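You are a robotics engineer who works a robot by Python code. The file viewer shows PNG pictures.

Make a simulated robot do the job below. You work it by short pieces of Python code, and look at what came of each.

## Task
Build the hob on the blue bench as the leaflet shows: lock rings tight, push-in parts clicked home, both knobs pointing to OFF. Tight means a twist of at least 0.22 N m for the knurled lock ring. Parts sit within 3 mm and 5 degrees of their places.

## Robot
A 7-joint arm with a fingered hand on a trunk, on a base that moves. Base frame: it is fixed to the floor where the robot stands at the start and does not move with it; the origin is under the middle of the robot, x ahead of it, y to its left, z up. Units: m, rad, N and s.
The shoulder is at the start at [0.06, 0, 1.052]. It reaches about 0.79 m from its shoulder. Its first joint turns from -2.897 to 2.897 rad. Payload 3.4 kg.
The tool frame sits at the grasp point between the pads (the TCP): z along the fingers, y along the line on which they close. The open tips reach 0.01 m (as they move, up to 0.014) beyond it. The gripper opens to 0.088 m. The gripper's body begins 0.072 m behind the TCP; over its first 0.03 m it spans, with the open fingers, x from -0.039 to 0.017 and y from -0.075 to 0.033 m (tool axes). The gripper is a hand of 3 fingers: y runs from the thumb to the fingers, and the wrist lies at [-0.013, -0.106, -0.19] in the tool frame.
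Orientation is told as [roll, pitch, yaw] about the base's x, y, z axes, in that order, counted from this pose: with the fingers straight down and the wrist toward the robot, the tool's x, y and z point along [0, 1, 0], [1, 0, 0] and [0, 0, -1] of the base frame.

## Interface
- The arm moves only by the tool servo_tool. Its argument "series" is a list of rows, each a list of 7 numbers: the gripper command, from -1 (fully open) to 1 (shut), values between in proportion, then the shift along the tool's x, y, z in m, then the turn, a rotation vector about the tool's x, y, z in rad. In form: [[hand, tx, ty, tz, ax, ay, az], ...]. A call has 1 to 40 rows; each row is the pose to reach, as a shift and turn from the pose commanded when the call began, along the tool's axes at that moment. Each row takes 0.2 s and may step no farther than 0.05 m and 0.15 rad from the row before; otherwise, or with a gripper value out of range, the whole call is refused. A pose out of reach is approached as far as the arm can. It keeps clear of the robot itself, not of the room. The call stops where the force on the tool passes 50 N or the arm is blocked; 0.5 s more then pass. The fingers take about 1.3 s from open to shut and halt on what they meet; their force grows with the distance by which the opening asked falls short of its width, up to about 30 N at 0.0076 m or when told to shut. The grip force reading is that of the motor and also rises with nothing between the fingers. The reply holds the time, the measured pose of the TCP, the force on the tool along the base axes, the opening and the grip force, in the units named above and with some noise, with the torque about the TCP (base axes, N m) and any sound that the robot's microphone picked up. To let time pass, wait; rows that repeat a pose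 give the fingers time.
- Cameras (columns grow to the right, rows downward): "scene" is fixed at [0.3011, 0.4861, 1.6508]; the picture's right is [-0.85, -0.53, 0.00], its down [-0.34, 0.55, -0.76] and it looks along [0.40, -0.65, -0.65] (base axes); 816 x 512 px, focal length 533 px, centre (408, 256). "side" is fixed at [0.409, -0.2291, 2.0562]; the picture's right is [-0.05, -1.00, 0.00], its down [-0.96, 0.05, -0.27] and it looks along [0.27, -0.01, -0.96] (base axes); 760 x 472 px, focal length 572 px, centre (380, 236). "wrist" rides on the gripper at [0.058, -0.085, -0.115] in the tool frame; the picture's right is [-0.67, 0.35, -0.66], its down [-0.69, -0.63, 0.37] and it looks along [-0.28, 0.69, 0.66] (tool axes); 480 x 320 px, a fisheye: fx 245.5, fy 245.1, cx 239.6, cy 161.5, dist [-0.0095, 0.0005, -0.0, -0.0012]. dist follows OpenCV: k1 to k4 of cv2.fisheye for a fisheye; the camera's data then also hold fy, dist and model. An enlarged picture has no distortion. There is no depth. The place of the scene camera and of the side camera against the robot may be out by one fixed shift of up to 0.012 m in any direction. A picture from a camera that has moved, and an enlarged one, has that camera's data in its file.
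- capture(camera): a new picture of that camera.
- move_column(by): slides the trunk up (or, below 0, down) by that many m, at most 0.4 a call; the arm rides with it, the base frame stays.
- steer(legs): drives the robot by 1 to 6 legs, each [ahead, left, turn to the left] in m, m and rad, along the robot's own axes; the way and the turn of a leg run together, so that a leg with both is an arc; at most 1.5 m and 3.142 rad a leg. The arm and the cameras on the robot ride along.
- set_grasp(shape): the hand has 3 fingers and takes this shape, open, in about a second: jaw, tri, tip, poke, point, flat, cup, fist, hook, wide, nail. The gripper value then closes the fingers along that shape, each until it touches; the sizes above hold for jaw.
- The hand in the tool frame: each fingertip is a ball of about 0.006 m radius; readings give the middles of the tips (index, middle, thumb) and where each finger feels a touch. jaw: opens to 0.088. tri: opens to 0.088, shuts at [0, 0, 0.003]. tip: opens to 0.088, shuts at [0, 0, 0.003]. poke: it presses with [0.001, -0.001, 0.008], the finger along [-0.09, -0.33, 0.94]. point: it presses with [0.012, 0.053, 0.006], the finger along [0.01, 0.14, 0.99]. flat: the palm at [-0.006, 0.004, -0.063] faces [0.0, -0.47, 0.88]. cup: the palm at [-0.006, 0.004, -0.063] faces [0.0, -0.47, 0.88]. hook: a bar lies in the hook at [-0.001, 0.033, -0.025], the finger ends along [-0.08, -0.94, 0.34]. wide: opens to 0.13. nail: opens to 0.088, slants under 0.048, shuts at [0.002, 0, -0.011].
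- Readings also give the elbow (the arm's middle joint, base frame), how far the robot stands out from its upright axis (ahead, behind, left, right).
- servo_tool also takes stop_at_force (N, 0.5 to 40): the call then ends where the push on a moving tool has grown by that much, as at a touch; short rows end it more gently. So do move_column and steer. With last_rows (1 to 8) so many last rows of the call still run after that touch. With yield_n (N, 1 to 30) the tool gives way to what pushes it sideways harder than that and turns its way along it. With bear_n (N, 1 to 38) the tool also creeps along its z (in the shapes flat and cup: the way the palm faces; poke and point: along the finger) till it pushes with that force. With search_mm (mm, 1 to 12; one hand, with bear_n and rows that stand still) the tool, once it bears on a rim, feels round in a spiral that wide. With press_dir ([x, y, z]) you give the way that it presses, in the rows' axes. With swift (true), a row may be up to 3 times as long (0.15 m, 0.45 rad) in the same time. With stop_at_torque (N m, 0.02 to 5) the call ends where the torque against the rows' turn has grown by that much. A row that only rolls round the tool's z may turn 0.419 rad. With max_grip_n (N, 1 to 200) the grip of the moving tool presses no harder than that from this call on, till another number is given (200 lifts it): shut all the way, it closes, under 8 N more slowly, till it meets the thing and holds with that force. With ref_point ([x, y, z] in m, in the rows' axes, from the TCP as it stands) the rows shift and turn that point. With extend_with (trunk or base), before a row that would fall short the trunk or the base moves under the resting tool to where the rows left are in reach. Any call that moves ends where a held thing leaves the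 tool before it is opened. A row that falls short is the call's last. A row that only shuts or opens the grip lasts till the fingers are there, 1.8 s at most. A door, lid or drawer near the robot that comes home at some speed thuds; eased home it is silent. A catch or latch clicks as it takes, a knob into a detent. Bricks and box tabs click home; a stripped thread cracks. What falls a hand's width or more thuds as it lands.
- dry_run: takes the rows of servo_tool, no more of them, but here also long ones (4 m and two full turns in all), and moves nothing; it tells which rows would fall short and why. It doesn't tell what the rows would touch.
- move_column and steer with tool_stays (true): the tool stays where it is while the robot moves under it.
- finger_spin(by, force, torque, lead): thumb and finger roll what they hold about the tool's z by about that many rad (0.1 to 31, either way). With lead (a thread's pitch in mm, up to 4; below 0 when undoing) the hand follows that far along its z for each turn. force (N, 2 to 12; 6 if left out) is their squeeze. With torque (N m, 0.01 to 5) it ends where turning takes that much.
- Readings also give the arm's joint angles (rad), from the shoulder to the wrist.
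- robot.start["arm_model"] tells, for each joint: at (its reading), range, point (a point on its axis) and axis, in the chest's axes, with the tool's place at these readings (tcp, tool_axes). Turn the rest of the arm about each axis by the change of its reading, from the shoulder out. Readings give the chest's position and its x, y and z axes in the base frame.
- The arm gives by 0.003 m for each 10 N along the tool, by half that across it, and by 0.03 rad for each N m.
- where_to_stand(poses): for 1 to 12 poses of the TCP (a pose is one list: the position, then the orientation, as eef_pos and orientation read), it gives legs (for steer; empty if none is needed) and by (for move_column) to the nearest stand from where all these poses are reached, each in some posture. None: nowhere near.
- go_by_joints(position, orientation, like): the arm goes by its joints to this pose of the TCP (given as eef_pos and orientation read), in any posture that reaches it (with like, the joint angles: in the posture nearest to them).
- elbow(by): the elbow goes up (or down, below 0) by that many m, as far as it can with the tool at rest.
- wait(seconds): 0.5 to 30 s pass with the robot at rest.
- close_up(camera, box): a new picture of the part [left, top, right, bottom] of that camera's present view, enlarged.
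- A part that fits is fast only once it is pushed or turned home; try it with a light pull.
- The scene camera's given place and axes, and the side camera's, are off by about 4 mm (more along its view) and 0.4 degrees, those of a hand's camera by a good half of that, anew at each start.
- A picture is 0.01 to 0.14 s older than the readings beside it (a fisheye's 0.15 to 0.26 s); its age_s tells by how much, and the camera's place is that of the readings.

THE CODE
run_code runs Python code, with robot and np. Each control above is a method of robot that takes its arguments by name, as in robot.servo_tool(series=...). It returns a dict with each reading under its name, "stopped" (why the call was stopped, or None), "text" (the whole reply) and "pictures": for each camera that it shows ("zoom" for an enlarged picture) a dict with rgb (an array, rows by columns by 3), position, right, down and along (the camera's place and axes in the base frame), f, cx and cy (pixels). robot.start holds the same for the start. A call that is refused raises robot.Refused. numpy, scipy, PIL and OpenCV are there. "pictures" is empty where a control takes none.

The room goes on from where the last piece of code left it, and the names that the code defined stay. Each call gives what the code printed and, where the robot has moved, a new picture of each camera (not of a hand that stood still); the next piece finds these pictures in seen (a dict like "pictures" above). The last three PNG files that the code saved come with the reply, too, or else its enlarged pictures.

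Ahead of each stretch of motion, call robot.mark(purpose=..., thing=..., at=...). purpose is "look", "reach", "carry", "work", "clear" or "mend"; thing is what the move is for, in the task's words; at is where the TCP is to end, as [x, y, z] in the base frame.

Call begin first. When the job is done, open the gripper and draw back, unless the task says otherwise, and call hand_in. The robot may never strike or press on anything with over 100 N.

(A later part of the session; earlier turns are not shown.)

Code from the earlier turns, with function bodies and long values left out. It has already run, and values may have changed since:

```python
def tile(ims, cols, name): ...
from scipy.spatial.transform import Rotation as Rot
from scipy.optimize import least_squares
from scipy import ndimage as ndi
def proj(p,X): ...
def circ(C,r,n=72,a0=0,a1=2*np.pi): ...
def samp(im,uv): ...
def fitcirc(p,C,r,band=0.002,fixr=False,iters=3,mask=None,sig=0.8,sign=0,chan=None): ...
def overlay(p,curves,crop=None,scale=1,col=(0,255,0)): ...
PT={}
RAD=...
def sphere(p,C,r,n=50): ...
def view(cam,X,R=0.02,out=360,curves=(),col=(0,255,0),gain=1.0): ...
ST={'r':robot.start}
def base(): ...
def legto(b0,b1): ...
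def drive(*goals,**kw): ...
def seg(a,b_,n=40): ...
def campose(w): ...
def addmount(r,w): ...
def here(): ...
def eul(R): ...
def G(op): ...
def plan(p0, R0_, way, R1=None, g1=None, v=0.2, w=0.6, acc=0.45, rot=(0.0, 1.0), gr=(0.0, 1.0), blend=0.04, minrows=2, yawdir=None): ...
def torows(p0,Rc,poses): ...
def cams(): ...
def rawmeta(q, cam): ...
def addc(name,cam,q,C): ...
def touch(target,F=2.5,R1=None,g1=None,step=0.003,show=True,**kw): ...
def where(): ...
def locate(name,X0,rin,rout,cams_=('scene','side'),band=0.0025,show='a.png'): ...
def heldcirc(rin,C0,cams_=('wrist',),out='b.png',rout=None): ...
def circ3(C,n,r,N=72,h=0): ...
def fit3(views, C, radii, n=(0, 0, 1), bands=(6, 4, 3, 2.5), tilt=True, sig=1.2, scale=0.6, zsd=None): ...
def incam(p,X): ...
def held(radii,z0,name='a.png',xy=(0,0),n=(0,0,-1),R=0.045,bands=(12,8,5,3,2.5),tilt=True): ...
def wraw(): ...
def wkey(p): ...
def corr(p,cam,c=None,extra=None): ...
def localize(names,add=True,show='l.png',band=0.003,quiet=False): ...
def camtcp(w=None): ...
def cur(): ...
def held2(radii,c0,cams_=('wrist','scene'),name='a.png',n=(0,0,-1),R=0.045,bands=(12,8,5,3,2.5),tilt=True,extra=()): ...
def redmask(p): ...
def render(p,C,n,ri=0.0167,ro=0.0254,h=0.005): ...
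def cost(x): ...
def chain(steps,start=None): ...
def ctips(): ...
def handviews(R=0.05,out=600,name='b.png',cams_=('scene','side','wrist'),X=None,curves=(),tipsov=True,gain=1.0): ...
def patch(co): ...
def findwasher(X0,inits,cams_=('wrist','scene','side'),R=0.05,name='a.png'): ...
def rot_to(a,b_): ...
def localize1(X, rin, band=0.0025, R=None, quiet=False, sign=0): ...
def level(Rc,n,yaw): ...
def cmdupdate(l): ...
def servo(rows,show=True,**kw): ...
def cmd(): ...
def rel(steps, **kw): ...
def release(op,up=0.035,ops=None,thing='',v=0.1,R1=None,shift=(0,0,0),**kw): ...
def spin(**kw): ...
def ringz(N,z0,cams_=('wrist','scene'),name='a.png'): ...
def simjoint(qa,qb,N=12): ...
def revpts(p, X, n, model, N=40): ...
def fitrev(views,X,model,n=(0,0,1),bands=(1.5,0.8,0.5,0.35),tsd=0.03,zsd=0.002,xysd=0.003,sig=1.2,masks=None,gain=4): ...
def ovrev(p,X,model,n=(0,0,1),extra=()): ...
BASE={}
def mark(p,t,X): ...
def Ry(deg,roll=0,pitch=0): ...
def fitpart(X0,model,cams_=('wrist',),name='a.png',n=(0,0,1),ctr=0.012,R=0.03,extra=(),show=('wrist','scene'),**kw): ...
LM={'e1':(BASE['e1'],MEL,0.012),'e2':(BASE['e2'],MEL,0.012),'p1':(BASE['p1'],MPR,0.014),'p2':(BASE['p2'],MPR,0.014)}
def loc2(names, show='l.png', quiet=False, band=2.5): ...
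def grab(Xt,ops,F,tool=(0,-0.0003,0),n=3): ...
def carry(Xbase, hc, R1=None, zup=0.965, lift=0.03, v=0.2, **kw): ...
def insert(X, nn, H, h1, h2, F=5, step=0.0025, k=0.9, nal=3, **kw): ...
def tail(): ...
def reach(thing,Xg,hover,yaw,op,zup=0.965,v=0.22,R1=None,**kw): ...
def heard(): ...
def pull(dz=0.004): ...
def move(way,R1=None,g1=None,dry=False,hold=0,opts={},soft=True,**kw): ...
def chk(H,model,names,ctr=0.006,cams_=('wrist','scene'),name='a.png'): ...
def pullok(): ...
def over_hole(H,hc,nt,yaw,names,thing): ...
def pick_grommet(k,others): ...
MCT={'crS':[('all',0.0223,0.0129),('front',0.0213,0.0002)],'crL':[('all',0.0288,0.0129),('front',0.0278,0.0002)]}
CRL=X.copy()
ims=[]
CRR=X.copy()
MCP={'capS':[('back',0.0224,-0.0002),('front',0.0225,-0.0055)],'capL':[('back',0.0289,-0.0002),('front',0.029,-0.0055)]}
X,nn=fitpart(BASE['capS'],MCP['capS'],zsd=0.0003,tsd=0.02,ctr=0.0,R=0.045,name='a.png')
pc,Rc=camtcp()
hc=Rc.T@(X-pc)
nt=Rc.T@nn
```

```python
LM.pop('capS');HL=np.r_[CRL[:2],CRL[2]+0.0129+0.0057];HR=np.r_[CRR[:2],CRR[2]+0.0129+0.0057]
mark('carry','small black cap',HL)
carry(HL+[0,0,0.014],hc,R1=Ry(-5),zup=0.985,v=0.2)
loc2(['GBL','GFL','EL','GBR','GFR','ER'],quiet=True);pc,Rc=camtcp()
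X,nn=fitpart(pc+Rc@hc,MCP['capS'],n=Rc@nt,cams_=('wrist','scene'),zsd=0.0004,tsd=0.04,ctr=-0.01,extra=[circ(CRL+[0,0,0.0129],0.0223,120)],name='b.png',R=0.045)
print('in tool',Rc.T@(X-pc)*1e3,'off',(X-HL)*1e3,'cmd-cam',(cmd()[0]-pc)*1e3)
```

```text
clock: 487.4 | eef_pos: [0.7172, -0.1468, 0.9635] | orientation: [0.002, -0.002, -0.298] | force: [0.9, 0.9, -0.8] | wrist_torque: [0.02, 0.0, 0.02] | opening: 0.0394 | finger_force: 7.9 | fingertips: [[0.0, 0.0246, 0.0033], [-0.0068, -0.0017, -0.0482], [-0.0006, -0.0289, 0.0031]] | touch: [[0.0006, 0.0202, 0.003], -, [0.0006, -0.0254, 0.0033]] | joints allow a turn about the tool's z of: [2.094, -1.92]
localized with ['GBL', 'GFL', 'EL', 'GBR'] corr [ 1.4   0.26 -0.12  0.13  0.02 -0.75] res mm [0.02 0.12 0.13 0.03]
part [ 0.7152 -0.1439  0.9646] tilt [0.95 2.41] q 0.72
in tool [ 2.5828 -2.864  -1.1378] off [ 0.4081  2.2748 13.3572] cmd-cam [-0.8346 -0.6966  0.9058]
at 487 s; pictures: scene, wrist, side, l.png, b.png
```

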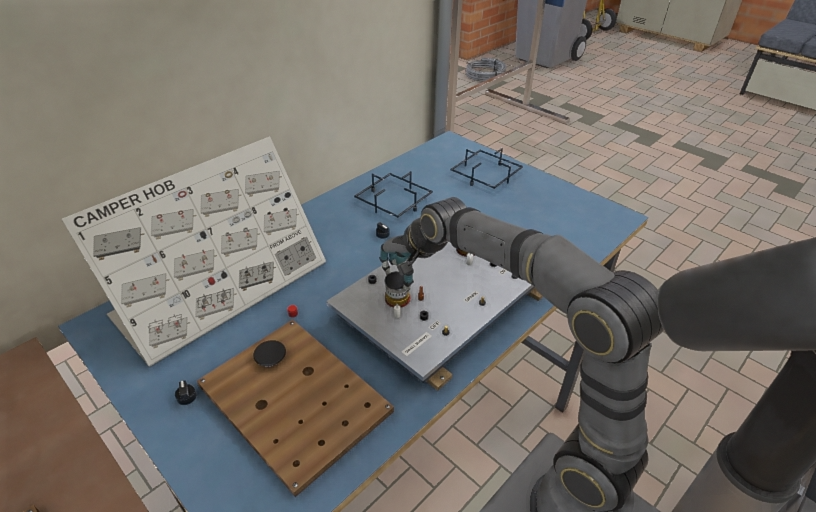

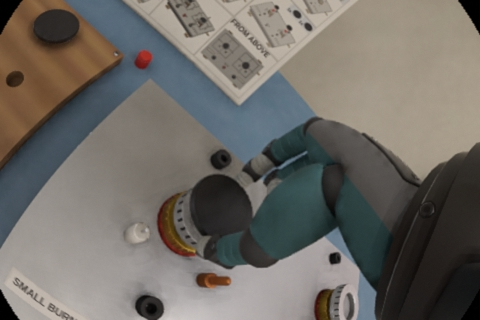

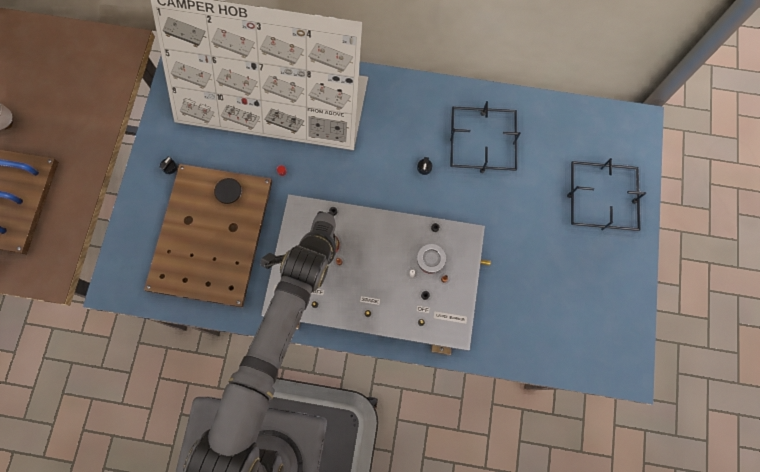

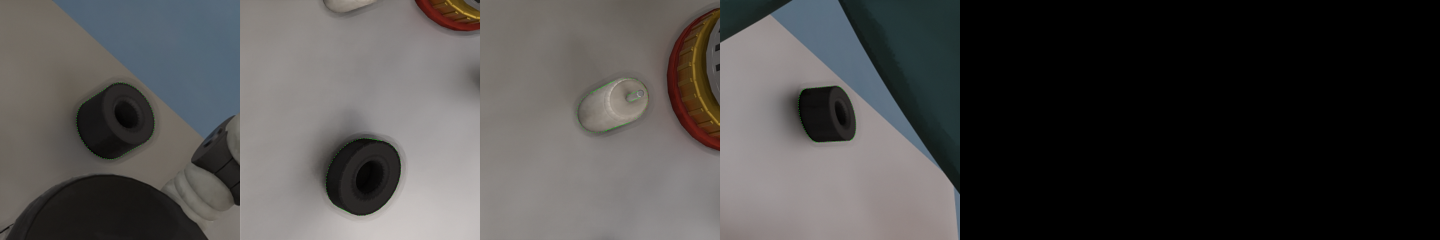

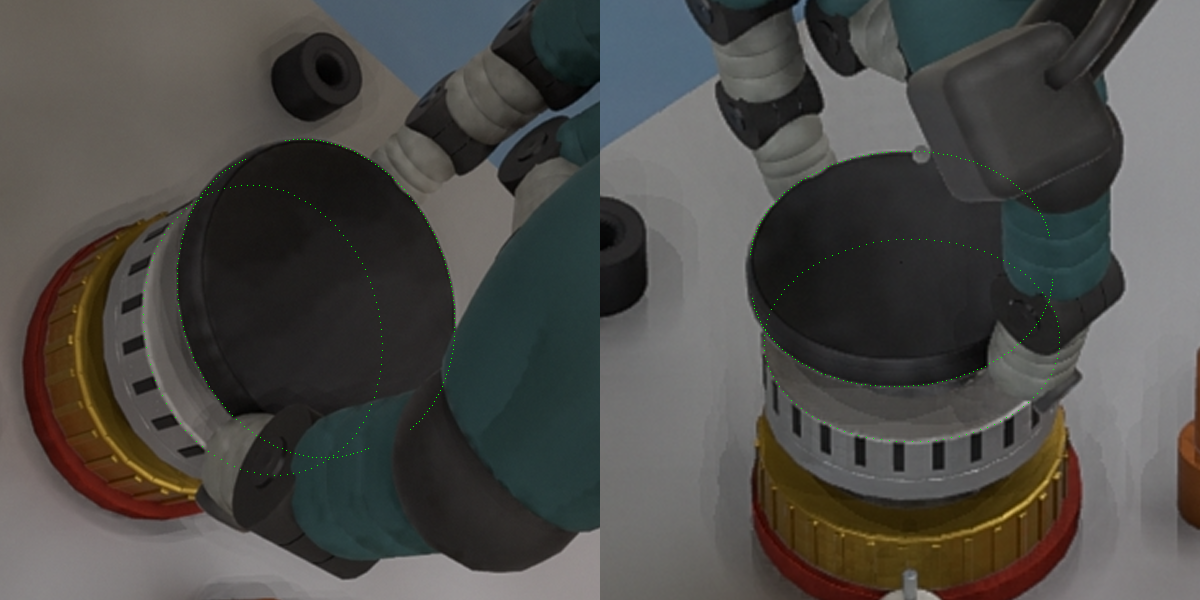

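```python
mark('carry','small black cap',HL)
insert(X+[0.0003,-0.0004,-0.0004],nn*[0.5,0.5,1],HL,0.008,-0.003,F=4,step=0.002);tail()
loc2(['GBL','GFL','EL','GBR'],show=None,quiet=True);pc,Rc=camtcp()
X,nn=fitpart(HL+[0,0,0.0005],MCP['capS'],cams_=('wrist','scene'),zsd=0.003,tsd=0.04,xysd=0.0004,ctr=-0.008,name='a.png',R=0.045,bands=(3,1.5,0.8,0.5,0.35))
print('in tool',Rc.T@(X-pc)*1e3,'off',(X-HL)*1e3)
```

```text
clock: 489.5 | eef_pos: [0.7156, -0.1488, 0.9499] | orientation: [0.024, -0.002, -0.298] | force: [0.1, 0.4, 2.9] | wrist_torque: [0.0, 0.05, 0.01] | opening: 0.0394 | finger_force: 8.6 | fingertips: [[0.0, 0.0246, 0.0033], [-0.0068, -0.0017, -0.0482], [-0.0006, -0.0289, 0.0031]] | touch: [[0.001, 0.0211, 0.0034], -, [0.0014, -0.0248, 0.0032]] | joints allow a turn about the tool's z of: [2.094, -1.92]

localized with ['GBL', 'GFL', 'EL', 'GBR'] corr [ 0.34  0.86  0.24 -0.21 -0.24  0.1 ] res mm [0.03 0.11 0.1  0.03]
part [ 0.7139 -0.1462  0.9513] tilt [0.42 0.26] q 0.75
in tool [ 2.7944 -2.8838 -1.9565] off [-0.9145  0.0446  0.0218]
at 490 s; pictures: scene, wrist, side, a.png
```

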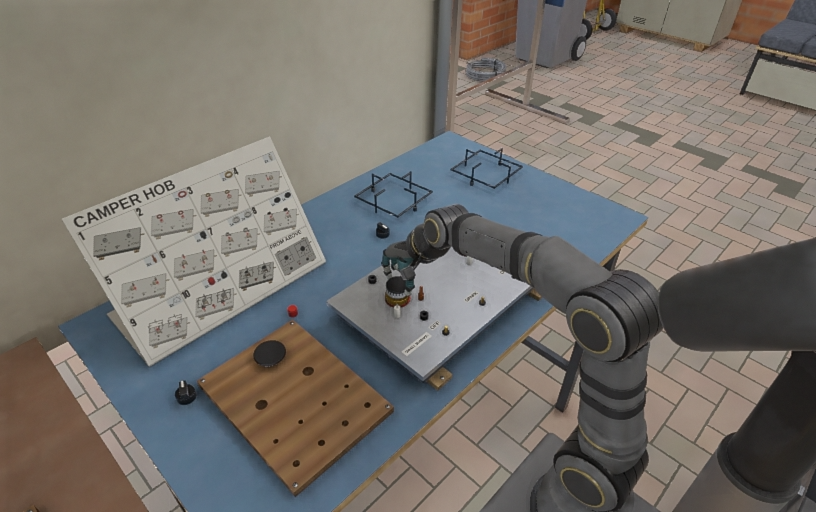

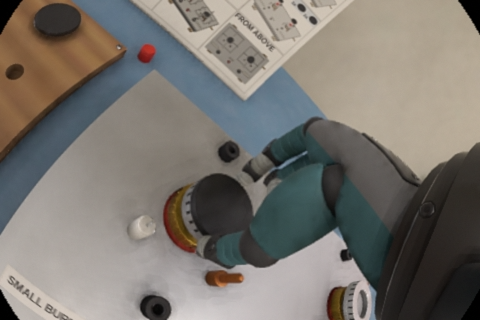

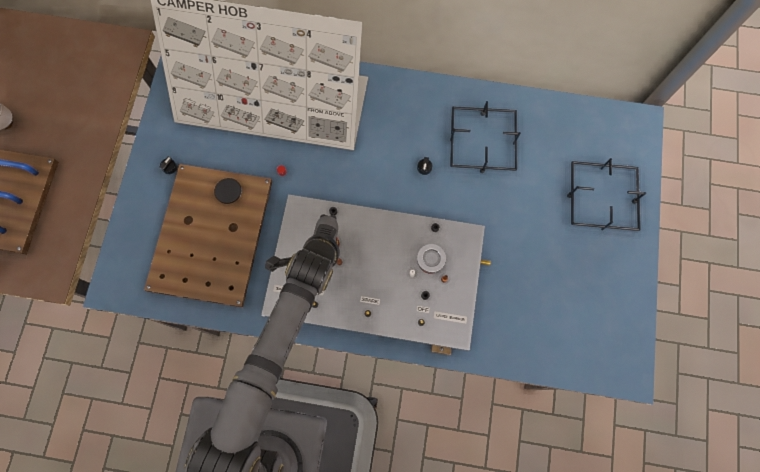

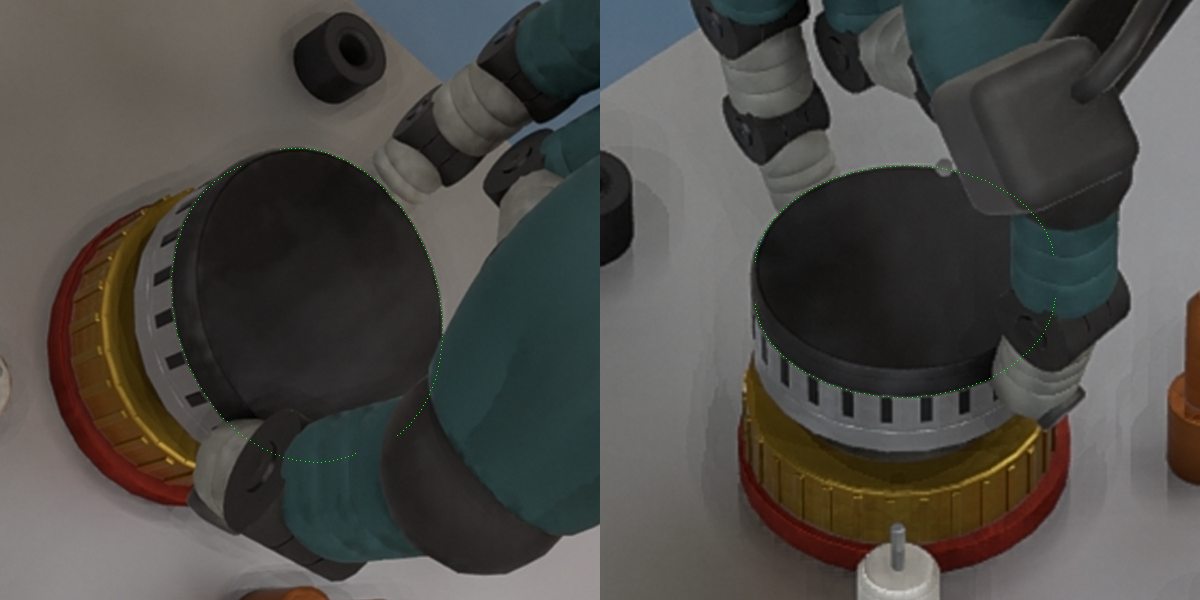

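```python
release(0.056,up=0.028,thing='small black cap',v=0.12)
reach('large black cap',np.r_[BASE['capL'][:2],0.8772],0.015,-5,0.074,zup=0.975,v=0.2)
loc2(['capL','hcrS','hcrL','he1','he2'])
pc,Rc=camtcp();print('tips-part',(ctips()[[0,2]]-BASE['capL'])*1e3,'reading-cam',(here()[0]-pc)*1e3,'cmd-cam',(cmd()[0]-pc)*1e3)
X,nn=fitpart(BASE['capL'],MCP['capL'],zsd=0.0001,tsd=0.002,ctr=0.0,R=0.05,name=None);print((X-BASE['capL'])*1e3)
X,nn=fitpart(HL,MCP['capS'],cams_=('scene','side'),show=('scene','side'),zsd=0.003,tsd=0.04,ctr=-0.008,name='a.png',R=0.045);print('small cap',(X-HL)*1e3,(X-PT['nL'])*1e3)
```

```text
clock: 491.7 | eef_pos: [0.7146, -0.1503, 0.9762] | orientation: [0.024, 0.0, -0.299] | force: [-0.1, 0.8, 0.0] | wrist_torque: [0.03, -0.03, 0.03] | opening: 0.0564 | finger_force: 0.1 | fingertips: [[-0.0001, 0.0343, 0.0035], [-0.0065, -0.0032, -0.0402], [-0.0005, -0.0352, 0.0037]] | joints allow a turn about the tool's z of: [2.094, -1.92]
clock: 494.4 | eef_pos: [0.8583, 0.0707, 0.891] | orientation: [-0.004, -0.002, -0.3] | force: [-0.2, -0.6, -0.2] | wrist_torque: [0.0, 0.0, 0.01] | opening: 0.0745 | finger_force: 0.1 | fingertips: [[-0.0001, 0.0428, 0.0038], [-0.0065, -0.0032, -0.0402], [-0.0009, -0.0442, 0.0029]] | joints allow a turn about the tool's z of: [0.873, -1.396]
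localized with ['capL', 'hcrS'] corr [-0.53  1.04  0.3  -1.06 -0.01  0.59] res mm [0.04 0.03]
tips-part [[ 41.2596 -12.7181  10.4257]
 [-42.0301  12.4261  11.4492]] reading-cam [-0.2475  0.4306 -0.7809] cmd-cam [-0.3759  0.0544  0.0191]
part [0.8579 0.07   0.8777] tilt [0.05 0.15] q 0.79
[-0.1835 -0.1039  0.1572]
part [ 0.7138 -0.1461  0.9513] tilt [0.1  0.02] q 0.79
small cap [-1.0276  0.0926  0.0914] [-1.3654  0.3983 17.773 ]
at 494 s; pictures: scene, wrist, side, l.png, a.png
```

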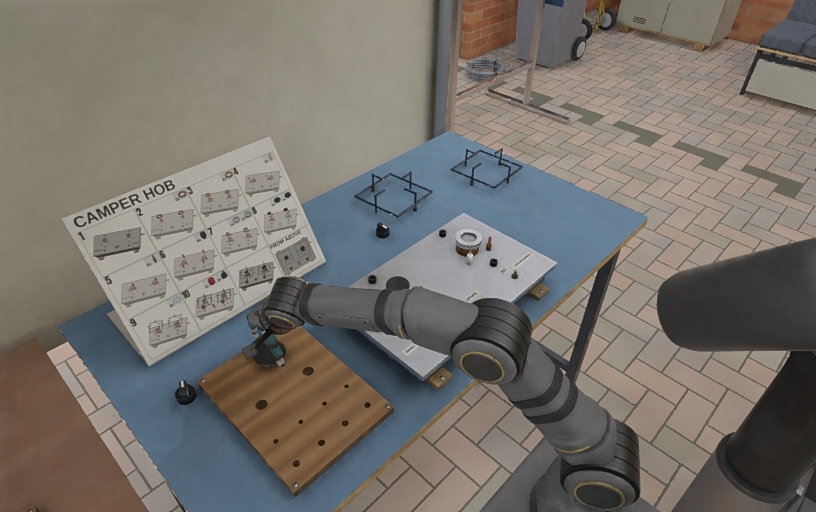

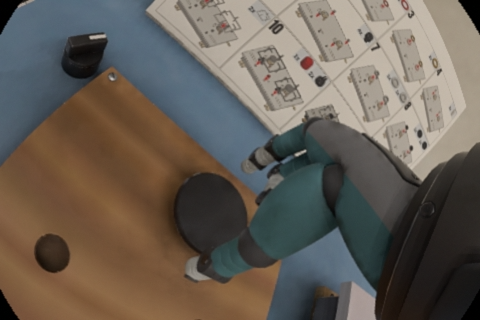

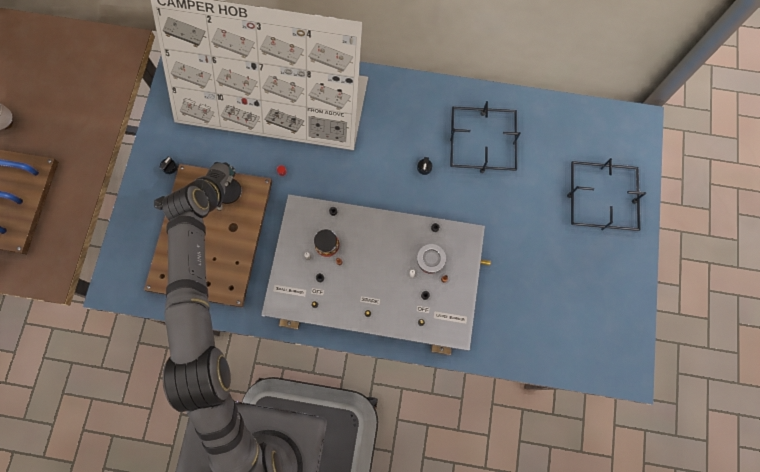

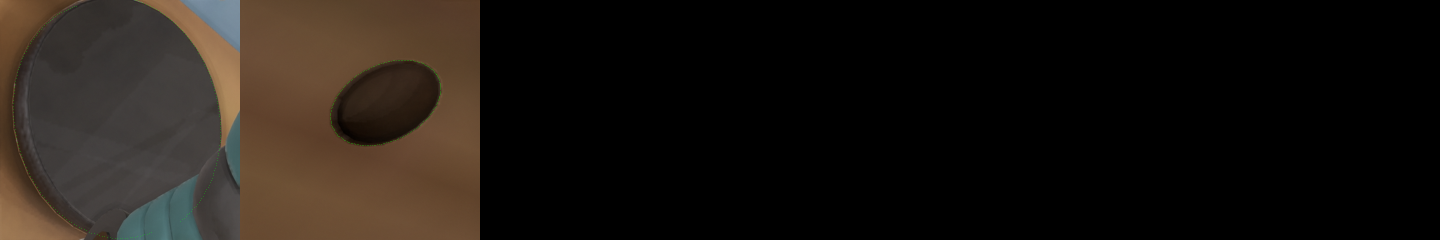

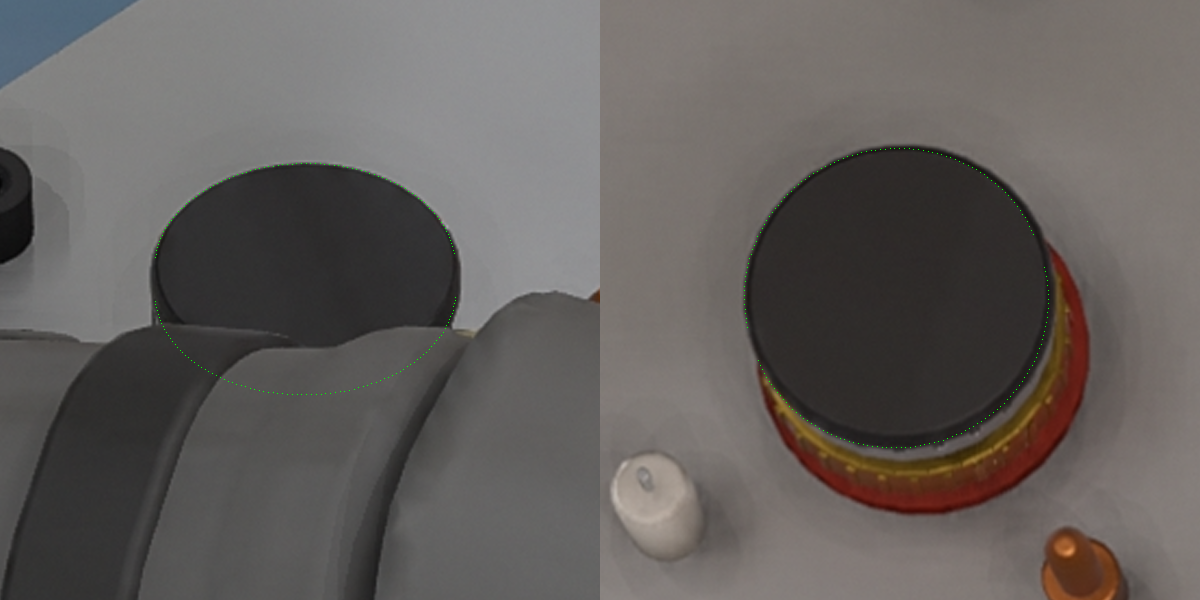

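```python
grab(np.r_[BASE['capL'][:2],0.8772],[0.062,0.048,0.048],10,tool=(-0.0002,-0.0008,0))
loc2(['hcrS'],show=None,quiet=True)
X,nn=fitpart(BASE['capL'],MCP['capL'],zsd=0.0003,tsd=0.02,ctr=0.0,R=0.05,name='a.png')
pc,Rc=camtcp();hc=Rc.T@(X-pc);nt=Rc.T@nn;print('in tool',hc*1e3,'moved',(X-BASE['capL'])*1e3)
r=ST['r'];assert 0.049<r['opening']<0.060 and r['finger_force']>4 and np.linalg.norm(hc[:2])<0.004 and -0.003<hc[2]<0.002
LM.pop('capL');HR=np.r_[(CRR[:2]+PT['nR'][:2])/2,HR[2]]
mark('carry','large black cap',HR)
carry(HR+[0,0,0.014],hc,R1=Ry(-5),zup=1.0,v=0.2)
loc2(['GBR','GFR','ER','PR','GBL'],quiet=True,show=None);pc,Rc=camtcp()
X,nn=fitpart(pc+Rc@hc,MCP['capL'],n=Rc@nt,cams_=('wrist','scene'),zsd=0.0004,tsd=0.04,ctr=-0.01,extra=[circ(CRR+[0,0,0.0129],0.0288,120)],name='b.png',R=0.05)
print('in tool',Rc.T@(X-pc)*1e3,'off',(X-HR)*1e3,'cmd-cam',(cmd()[0]-pc)*1e3)
```

```text
shift [  0.38  -0.18 -14.58]
clock: 497.4 | eef_pos: [0.8579, 0.0696, 0.8769] | orientation: [-0.002, -0.002, -0.3] | force: [0.4, 0.6, -0.2] | mean force: [0.32, -0.14, 0.11] | wrist_torque: [-0.03, 0.05, -0.03] | opening: 0.0552 | finger_force: 9.5 | fingertips: [[-0.0006, 0.0315, 0.0026], [-0.0073, -0.0027, -0.0475], [0.0011, -0.0339, 0.0027]] | touch: [[0.0004, 0.0294, 0.0029], -, [-0.0009, -0.0299, 0.0032]] | joints allow a turn about the tool's z of: [0.873, -1.396]
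localized with ['hcrS'] corr [ 1.19 -0.04  1.32  0.2   0.72 -0.16] res mm [0.02]
part [0.8587 0.0698 0.8782] tilt [0.01 0.65] q 0.79
in tool [-0.2854 -1.2157 -1.3431] moved [ 0.6394 -0.3434  0.6937]
clock: 501.6 | eef_pos: [0.6701, -0.3601, 0.9651] | orientation: [-0.002, -0.002, -0.3] | force: [-0.1, -1.0, -1.5] | wrist_torque: [0.03, -0.03, 0.04] | opening: 0.0547 | finger_force: 10.2 | fingertips: [[-0.0006, 0.0315, 0.0026], [-0.0073, -0.0027, -0.0475], [0.0011, -0.0339, 0.0027]] | touch: [[0.0001, 0.0294, 0.0041], -, [-0.0011, -0.0303, 0.0035]] | joints allow a turn about the tool's z of: [1.92, -0.873]
localized with ['GBR', 'GFR', 'ER', 'PR', 'GBL'] corr [ 0.78 -0.59 -0.12  1.02 -0.35 -0.54] res mm [0.04 0.1  0.1  0.09 0.04]
part [ 0.6679 -0.3594  0.9658] tilt [ 0.02 -0.43] q 0.66
in tool [-0.1617 -1.5226 -1.4797] off [-0.4194 -1.8979 14.5136] cmd-cam [ 0.3495  1.285  -0.0065]
at 502 s; pictures: scene, wrist, side, a.png, b.png
```

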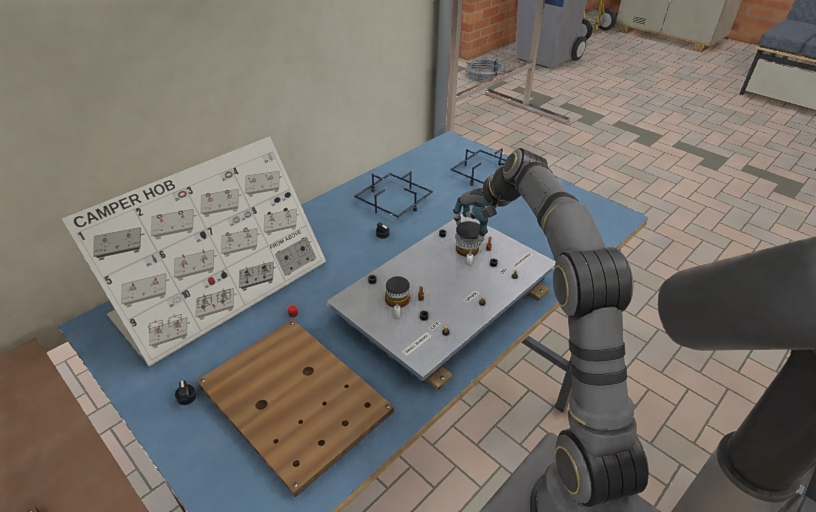

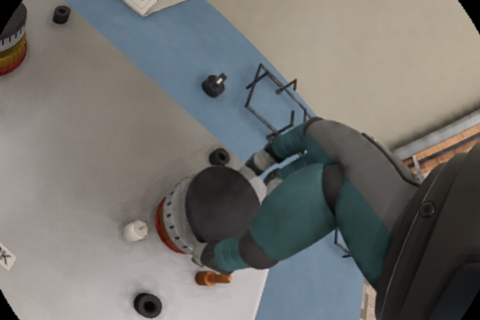

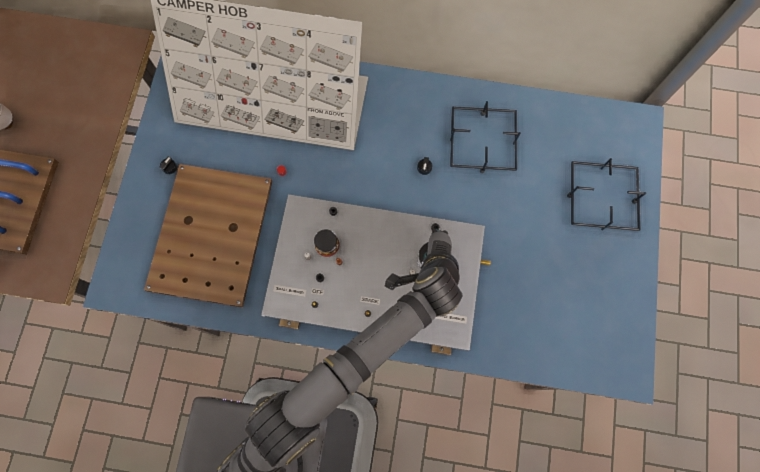

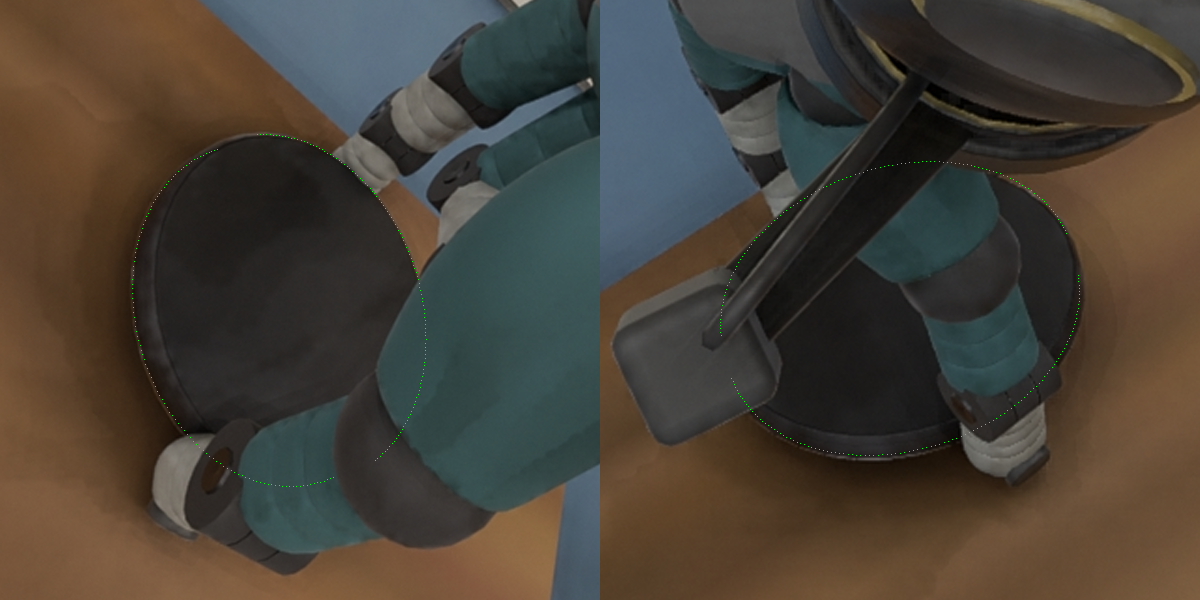

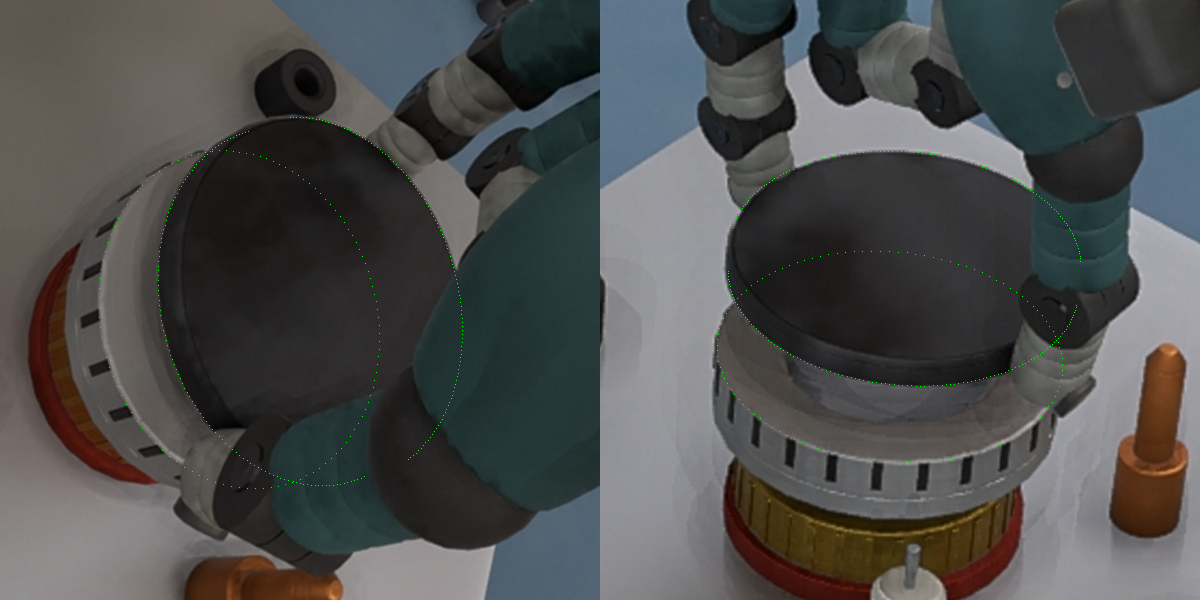

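```python
insert(X+[0.0002,0,0],nn*[0.5,0.5,1],HR,0.008,-0.0035,F=4,step=0.002);tail()
loc2(['GBR','GFR','ER','GBL'],show=None,quiet=True);pc,Rc=camtcp()
X,nn=fitpart(HR+[0,0,0.0005],MCP['capL'],cams_=('wrist','scene'),zsd=0.003,tsd=0.04,xysd=0.0004,ctr=-0.008,name='a.png',R=0.05,bands=(3,1.5,0.8,0.5,0.35))
print('in tool',Rc.T@(X-pc)*1e3,'off',(X-HR)*1e3)
G1c=np.array([0.9583,-0.504,0.875]);G2c=np.array([0.8085,-0.760,0.875])
VG={(k,c):view(c,X_,0.115,800,gain=1.3) for k,X_ in (('G1',G1c),('G2',G2c)) for c in ('scene','side')}
tile([p['rgb'] for p in VG.values()],2,'b.png')
```

```text
clock: 503.8 | eef_pos: [0.6694, -0.3573, 0.9489] | orientation: [-0.002, -0.002, -0.3] | force: [0.1, -0.3, 1.8] | wrist_torque: [0.04, 0.05, 0.0] | opening: 0.0537 | finger_force: 10.1 | fingertips: [[-0.0006, 0.0315, 0.0026], [-0.0073, -0.0027, -0.0475], [-0.0005, -0.0333, 0.0032]] | touch: [[0.0001, 0.0288, 0.0018], -, [-0.0007, -0.0301, 0.0014]] | joints allow a turn about the tool's z of: [2.094, -0.873]

localized with ['GBR', 'ER'] corr [ 0.61  0.04  0.13  0.39  0.12 -0.46] res mm [0.02 0.02]
part [ 0.6684 -0.3572  0.9509] tilt [0.05 0.09] q 0.72
in tool [-0.3409 -1.6327 -2.7478] off [ 0.0714  0.3958 -0.4681]
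at 504 s; pictures: scene, wrist, side, a.png, b.png
```

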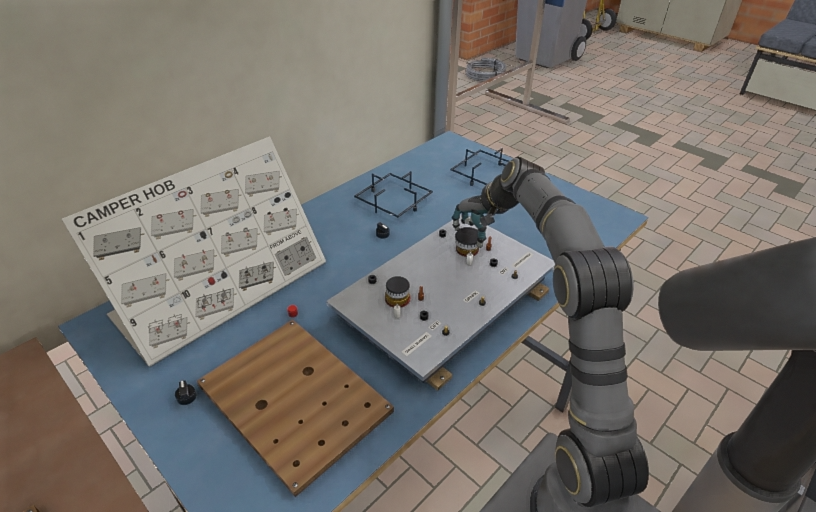

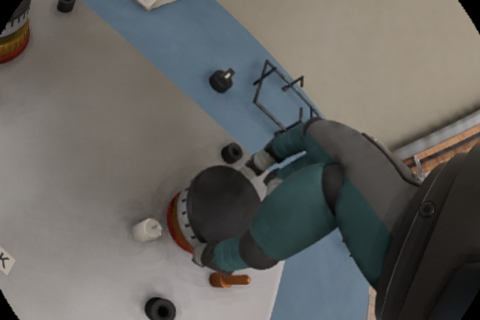

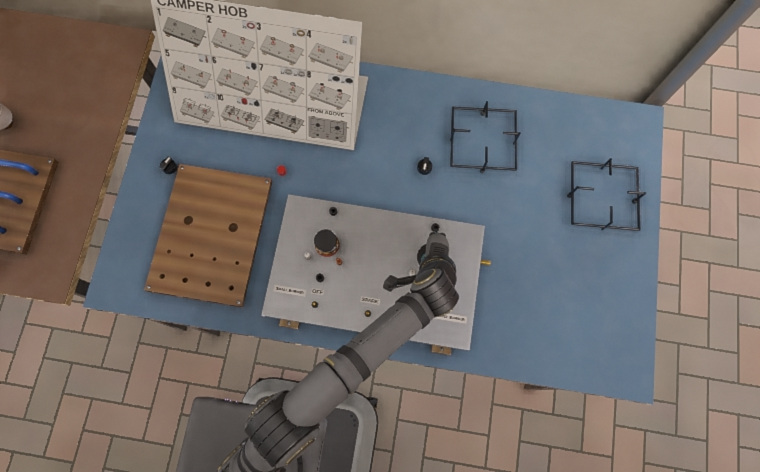

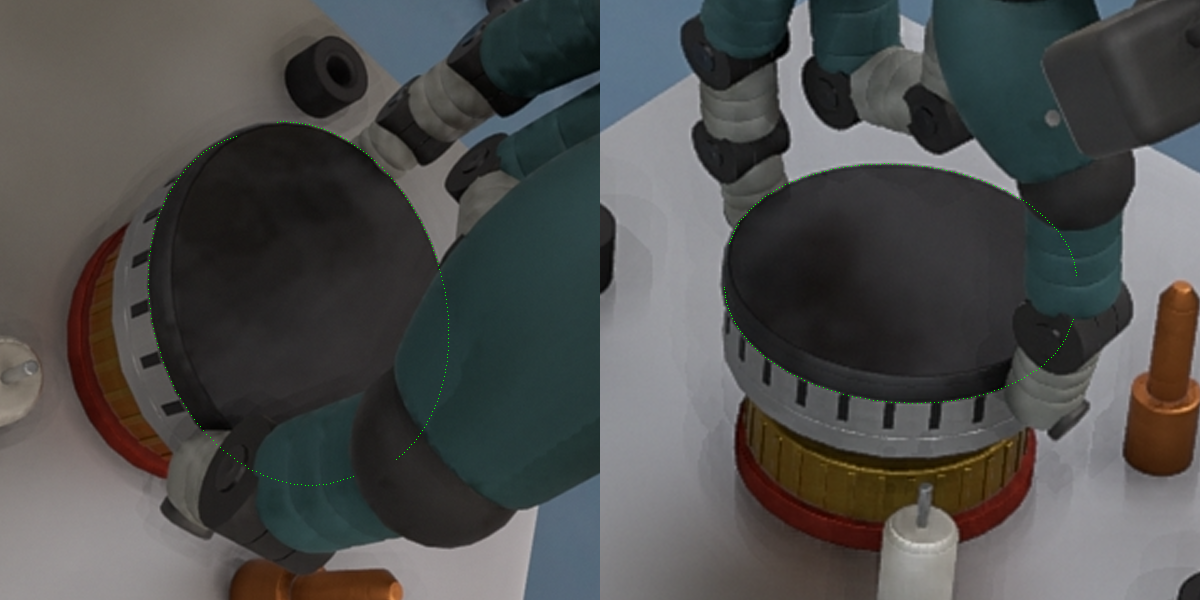

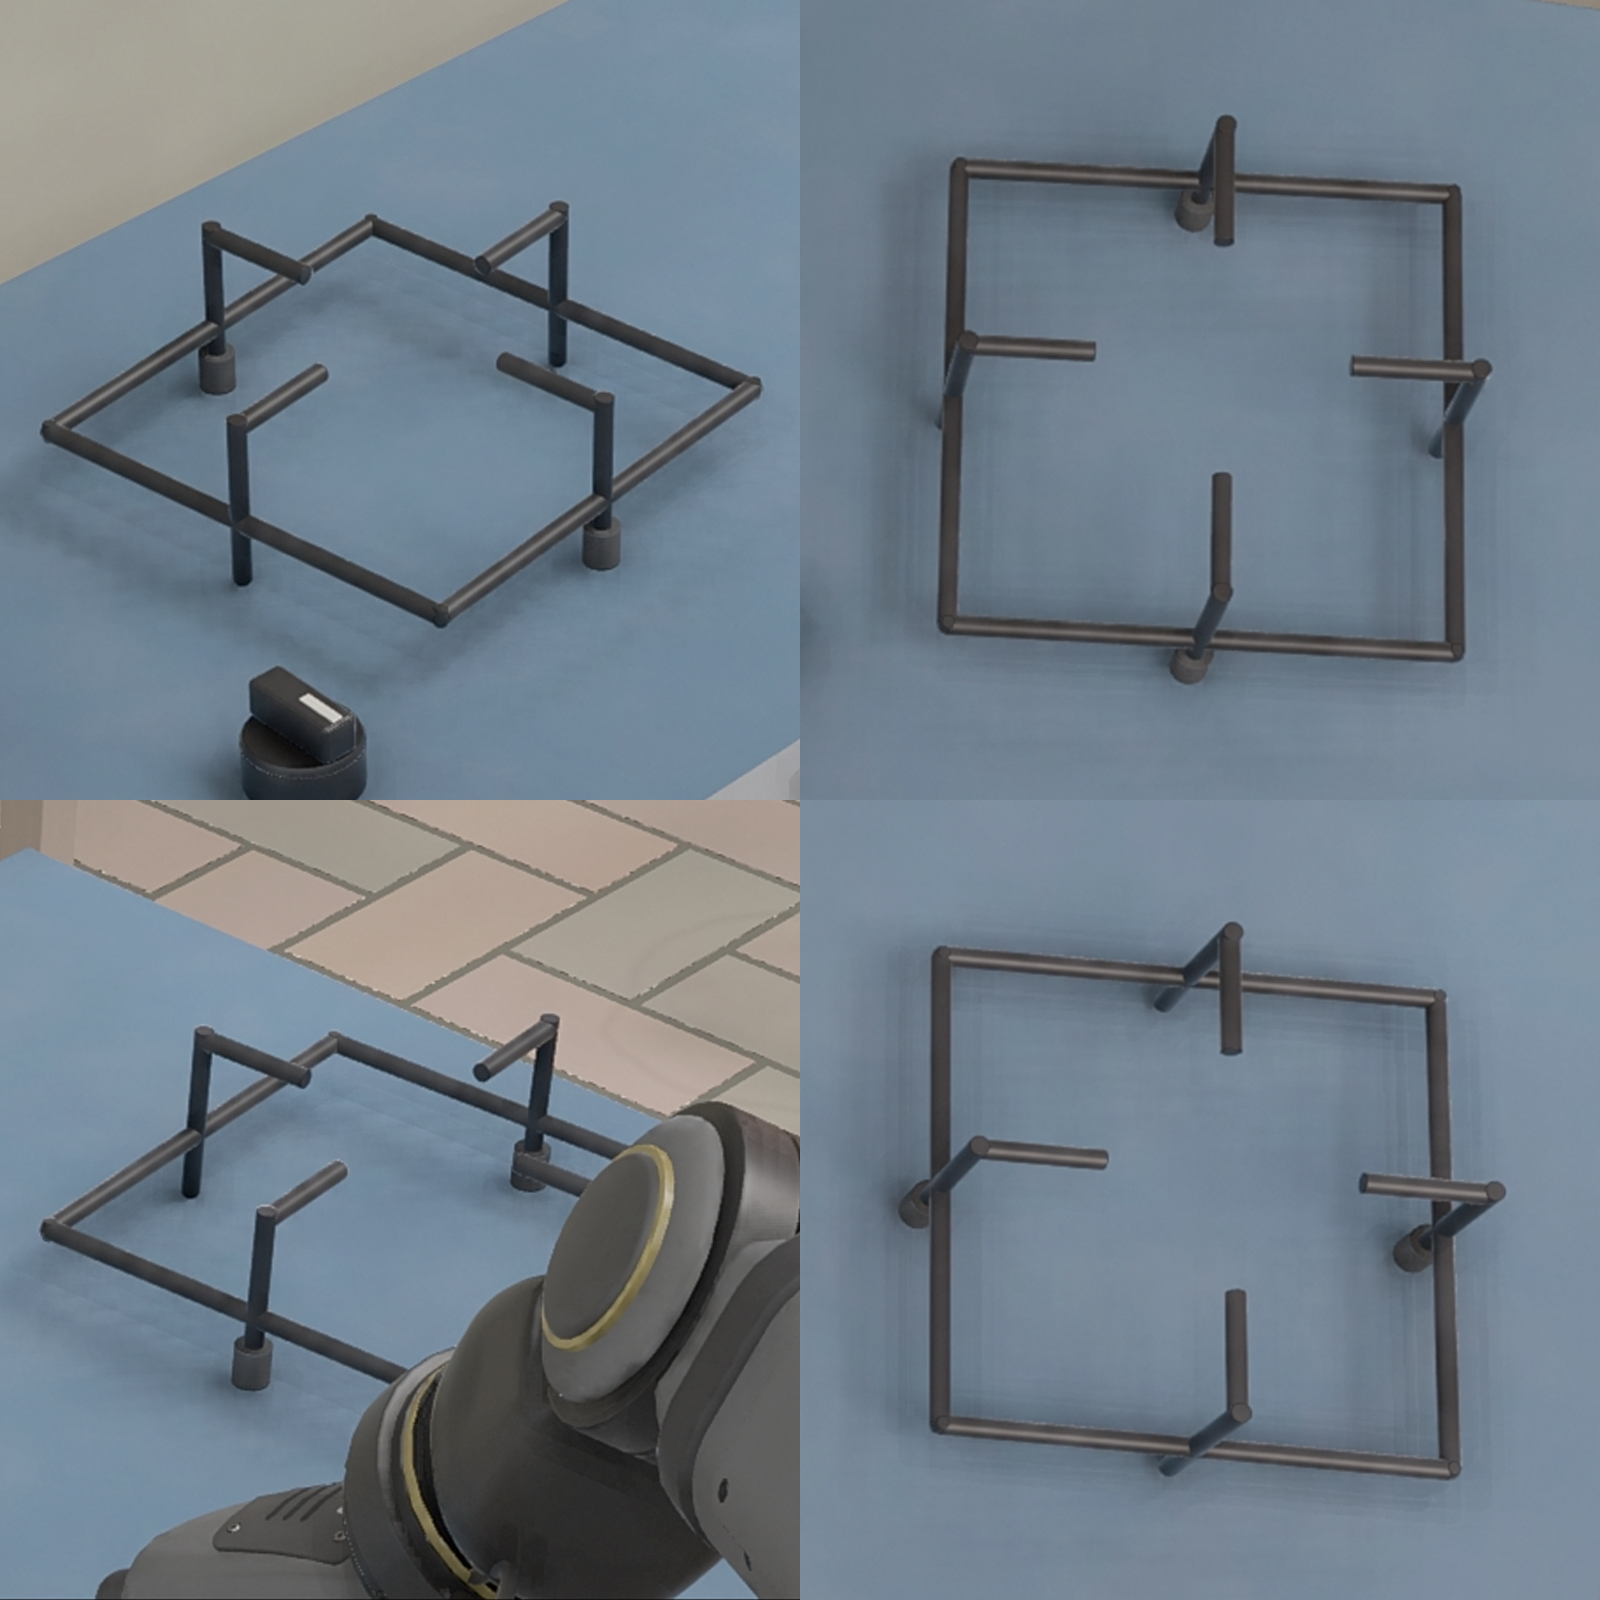

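```python
GD=dict(a=0.072,hf=0.0217,ht=0.0527,r0=0.037,rw=0.0025)
def gsegs(D=GD):
    # pan support in its own frame: x along the bare legs, z up from the feet
    a,hf,ht,r0=D['a'],D['hf'],D['ht'],D['r0'];S_=[]
    for k in range(4):
        Rk=Rot.from_euler('z',k*np.pi/2).as_matrix()
        for A,B in (([a,0.008,hf],[a,a-0.006,hf]),([a,-0.008,hf],[a,-a+0.006,hf]),([a,0,hf+0.005],[a,0,ht-0.005]),([r0+0.002,0,ht],[a-0.005,0,ht]),([a,0,0.003 if k%2==0 else 0.014],[a,0,hf-0.004])): S_.append((Rk@A,Rk@B))
    return S_
def gR(x): return Rot.from_rotvec([x[4],x[5],0]).as_matrix()@Rot.from_euler('z',x[3]).as_matrix()
def gpts(p,x,D=GD,step=0.002):
    P=[];T=[];Nn=[];Rg=gR(x)
    for A,B in gsegs(D):
        m=max(int(np.linalg.norm(np.subtract(*map(np.array,gsegs()[len(Nn)]))))*0+int(np.linalg.norm(gsegs0[len(Nn)][0]-gsegs0[len(Nn)][1])/step),2);Nn.append(m)
        A,B=x[:3]+Rg@A,x[:3]+Rg@B;t=(B-A)/np.linalg.norm(B-A);Q=A+np.linspace(0,1,m)[:,None]*(B-A)
        s=np.cross(t,Q-p['position']);s/=np.linalg.norm(s,axis=1)[:,None];P+=[Q+s*D['rw'],Q-s*D['rw']];T+=[s,-s]
    return np.concatenate(P),np.concatenate(T)
gsegs0=gsegs()
def fitG(views,x0,bands=(3,2,1.2,0.7,0.5),sd=(0.004,0.004,0.004,0.05,0.05,0.05),dims=False,D0=None,sig=1.0,valid=None):
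    D0=dict(GD if D0 is None else D0);keys=['a','hf','ht','rw'] if dims else []
    ims=[ndi.gaussian_filter(p['rgb'].astype(float).mean(2,keepdims=True),(sig,sig,0)) for p in views]
    x=np.r_[x0,[D0[k] for k in keys]];x00=x.copy();sd=np.r_[sd,[0.002]*len(keys)]
    DD=lambda y:{**D0,**dict(zip(keys,y[6:]))}
    for band in bands:
        data=[]
        for p,im in zip(views,ims):
            P,O=gpts(p,x,DD(x));uv=proj(p,P);nr=(proj(p,P+1e-4*O)-uv)*10;ppm=np.linalg.norm(nr,axis=1);nr/=ppm[:,None]
            ts=np.linspace(-band,band,25);M=len(P);Hh,Ww=im.shape[:2]
            ins=(uv[:,0]>5)&(uv[:,0]<Ww-5)&(uv[:,1]>5)&(uv[:,1]<Hh-5)
            s=samp(im,np.clip((uv[:,None]+(ts[None,:]*ppm[:,None])[:,:,None]*nr[:,None]).reshape(-1,2),0,[Ww-1.01,Hh-1.01])).reshape(M,25)
            gm=np.gradient(s,ts,axis=1);i=np.argmax(gm,1);ok=(i>0)&(i<24)&ins;i=np.clip(i,1,23);ar=np.arange(M)
            den=gm[ar,i-1]-2*gm[ar,i]+gm[ar,i+1];o=np.where(den<0,0.5*(gm[ar,i-1]-gm[ar,i+1])/np.minimum(den,-1e-9),0)
            tgt=uv+nr*((ts[i]+np.clip(o,-1,1)*(ts[1]-ts[0]))*ppm)[:,None];w=ok*np.clip((gm[ar,i]-8)/20,0,1)
            data.append((p,tgt,nr,w/ppm))
        def f(y):
            return np.concatenate([((proj(p,gpts(p,y,DD(y))[0])-tgt)*nr).sum(1)*w/(0.25*band+0.05) for p,tgt,nr,w in data]+[np.tile((y-x00)/sd/10,100)])
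        s=least_squares(f,x,loss='cauchy',f_scale=1,x_scale=np.r_[[1e-3]*3,[0.015]*3,[1e-3]*len(keys)],max_nfev=15);x=s.x
    res=np.abs(f(x)[:-100*len(x)]);q_=float(np.mean(res[res>0]<1));return (x[:6],q_,DD(x)) if dims else (x[:6],q_)
def gends(x,D=GD):
    Rg=gR(x);return [x[:3]+Rg@Rot.from_euler('z',k*np.pi/2).as_matrix()@np.array(v) for k in range(4) for v in ([D['r0'],0,D['ht']],[D['a'],0,0])]
def ovG(p,x,extra=()): return overlay(p,[gpts(p,x,step=0.001)[0] if False else gpts(p,x)[0]]+[sphere(p,e,0.0025,24) for e in gends(x)]+list(extra))
import time;t0=time.time()
xG1,q_,D1=fitG([VG['G1','scene'],VG['G1','side']],np.array([0.9583,-0.504,0.8493,np.radians(-6.2+90),0,0]),dims=True,sd=(0.004,0.004,0.0003,0.05,0.02,0.02));print(xG1,np.degrees(xG1[3:]),q_,D1,time.time()-t0)
GD.update(D1)
xG2,q_=fitG([VG['G2','scene'],VG['G2','side']],np.array([0.8085,-0.760,0.8493,np.radians(-8.2),0,0]),sd=(0.004,0.004,0.002,0.05,0.02,0.02));print(xG2,np.degrees(xG2[3:]),q_)
tile([ovG(p,xG1 if k[0]=='G1' else xG2) for k,p in VG.items()],2,'b.png')
```

```text
[ 0.9581 -0.5056  0.8493  1.4608  0.0001 -0.0007] [83.7004  0.004  -0.0424] 0.8959167333867094 {'a': np.float64(0.072104916455309), 'hf': np.float64(0.021534626076724312), 'ht': np.float64(0.05254652191418868), 'r0': 0.037, 'rw': np.float64(0.002738143936894945)} 2.7860405445098877
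[ 0.8074 -0.759   0.849  -0.1448 -0.0007 -0.0009] [-8.2947 -0.0386 -0.0543] 0.8845798707294552
at 504 s; pictures: b.png
```

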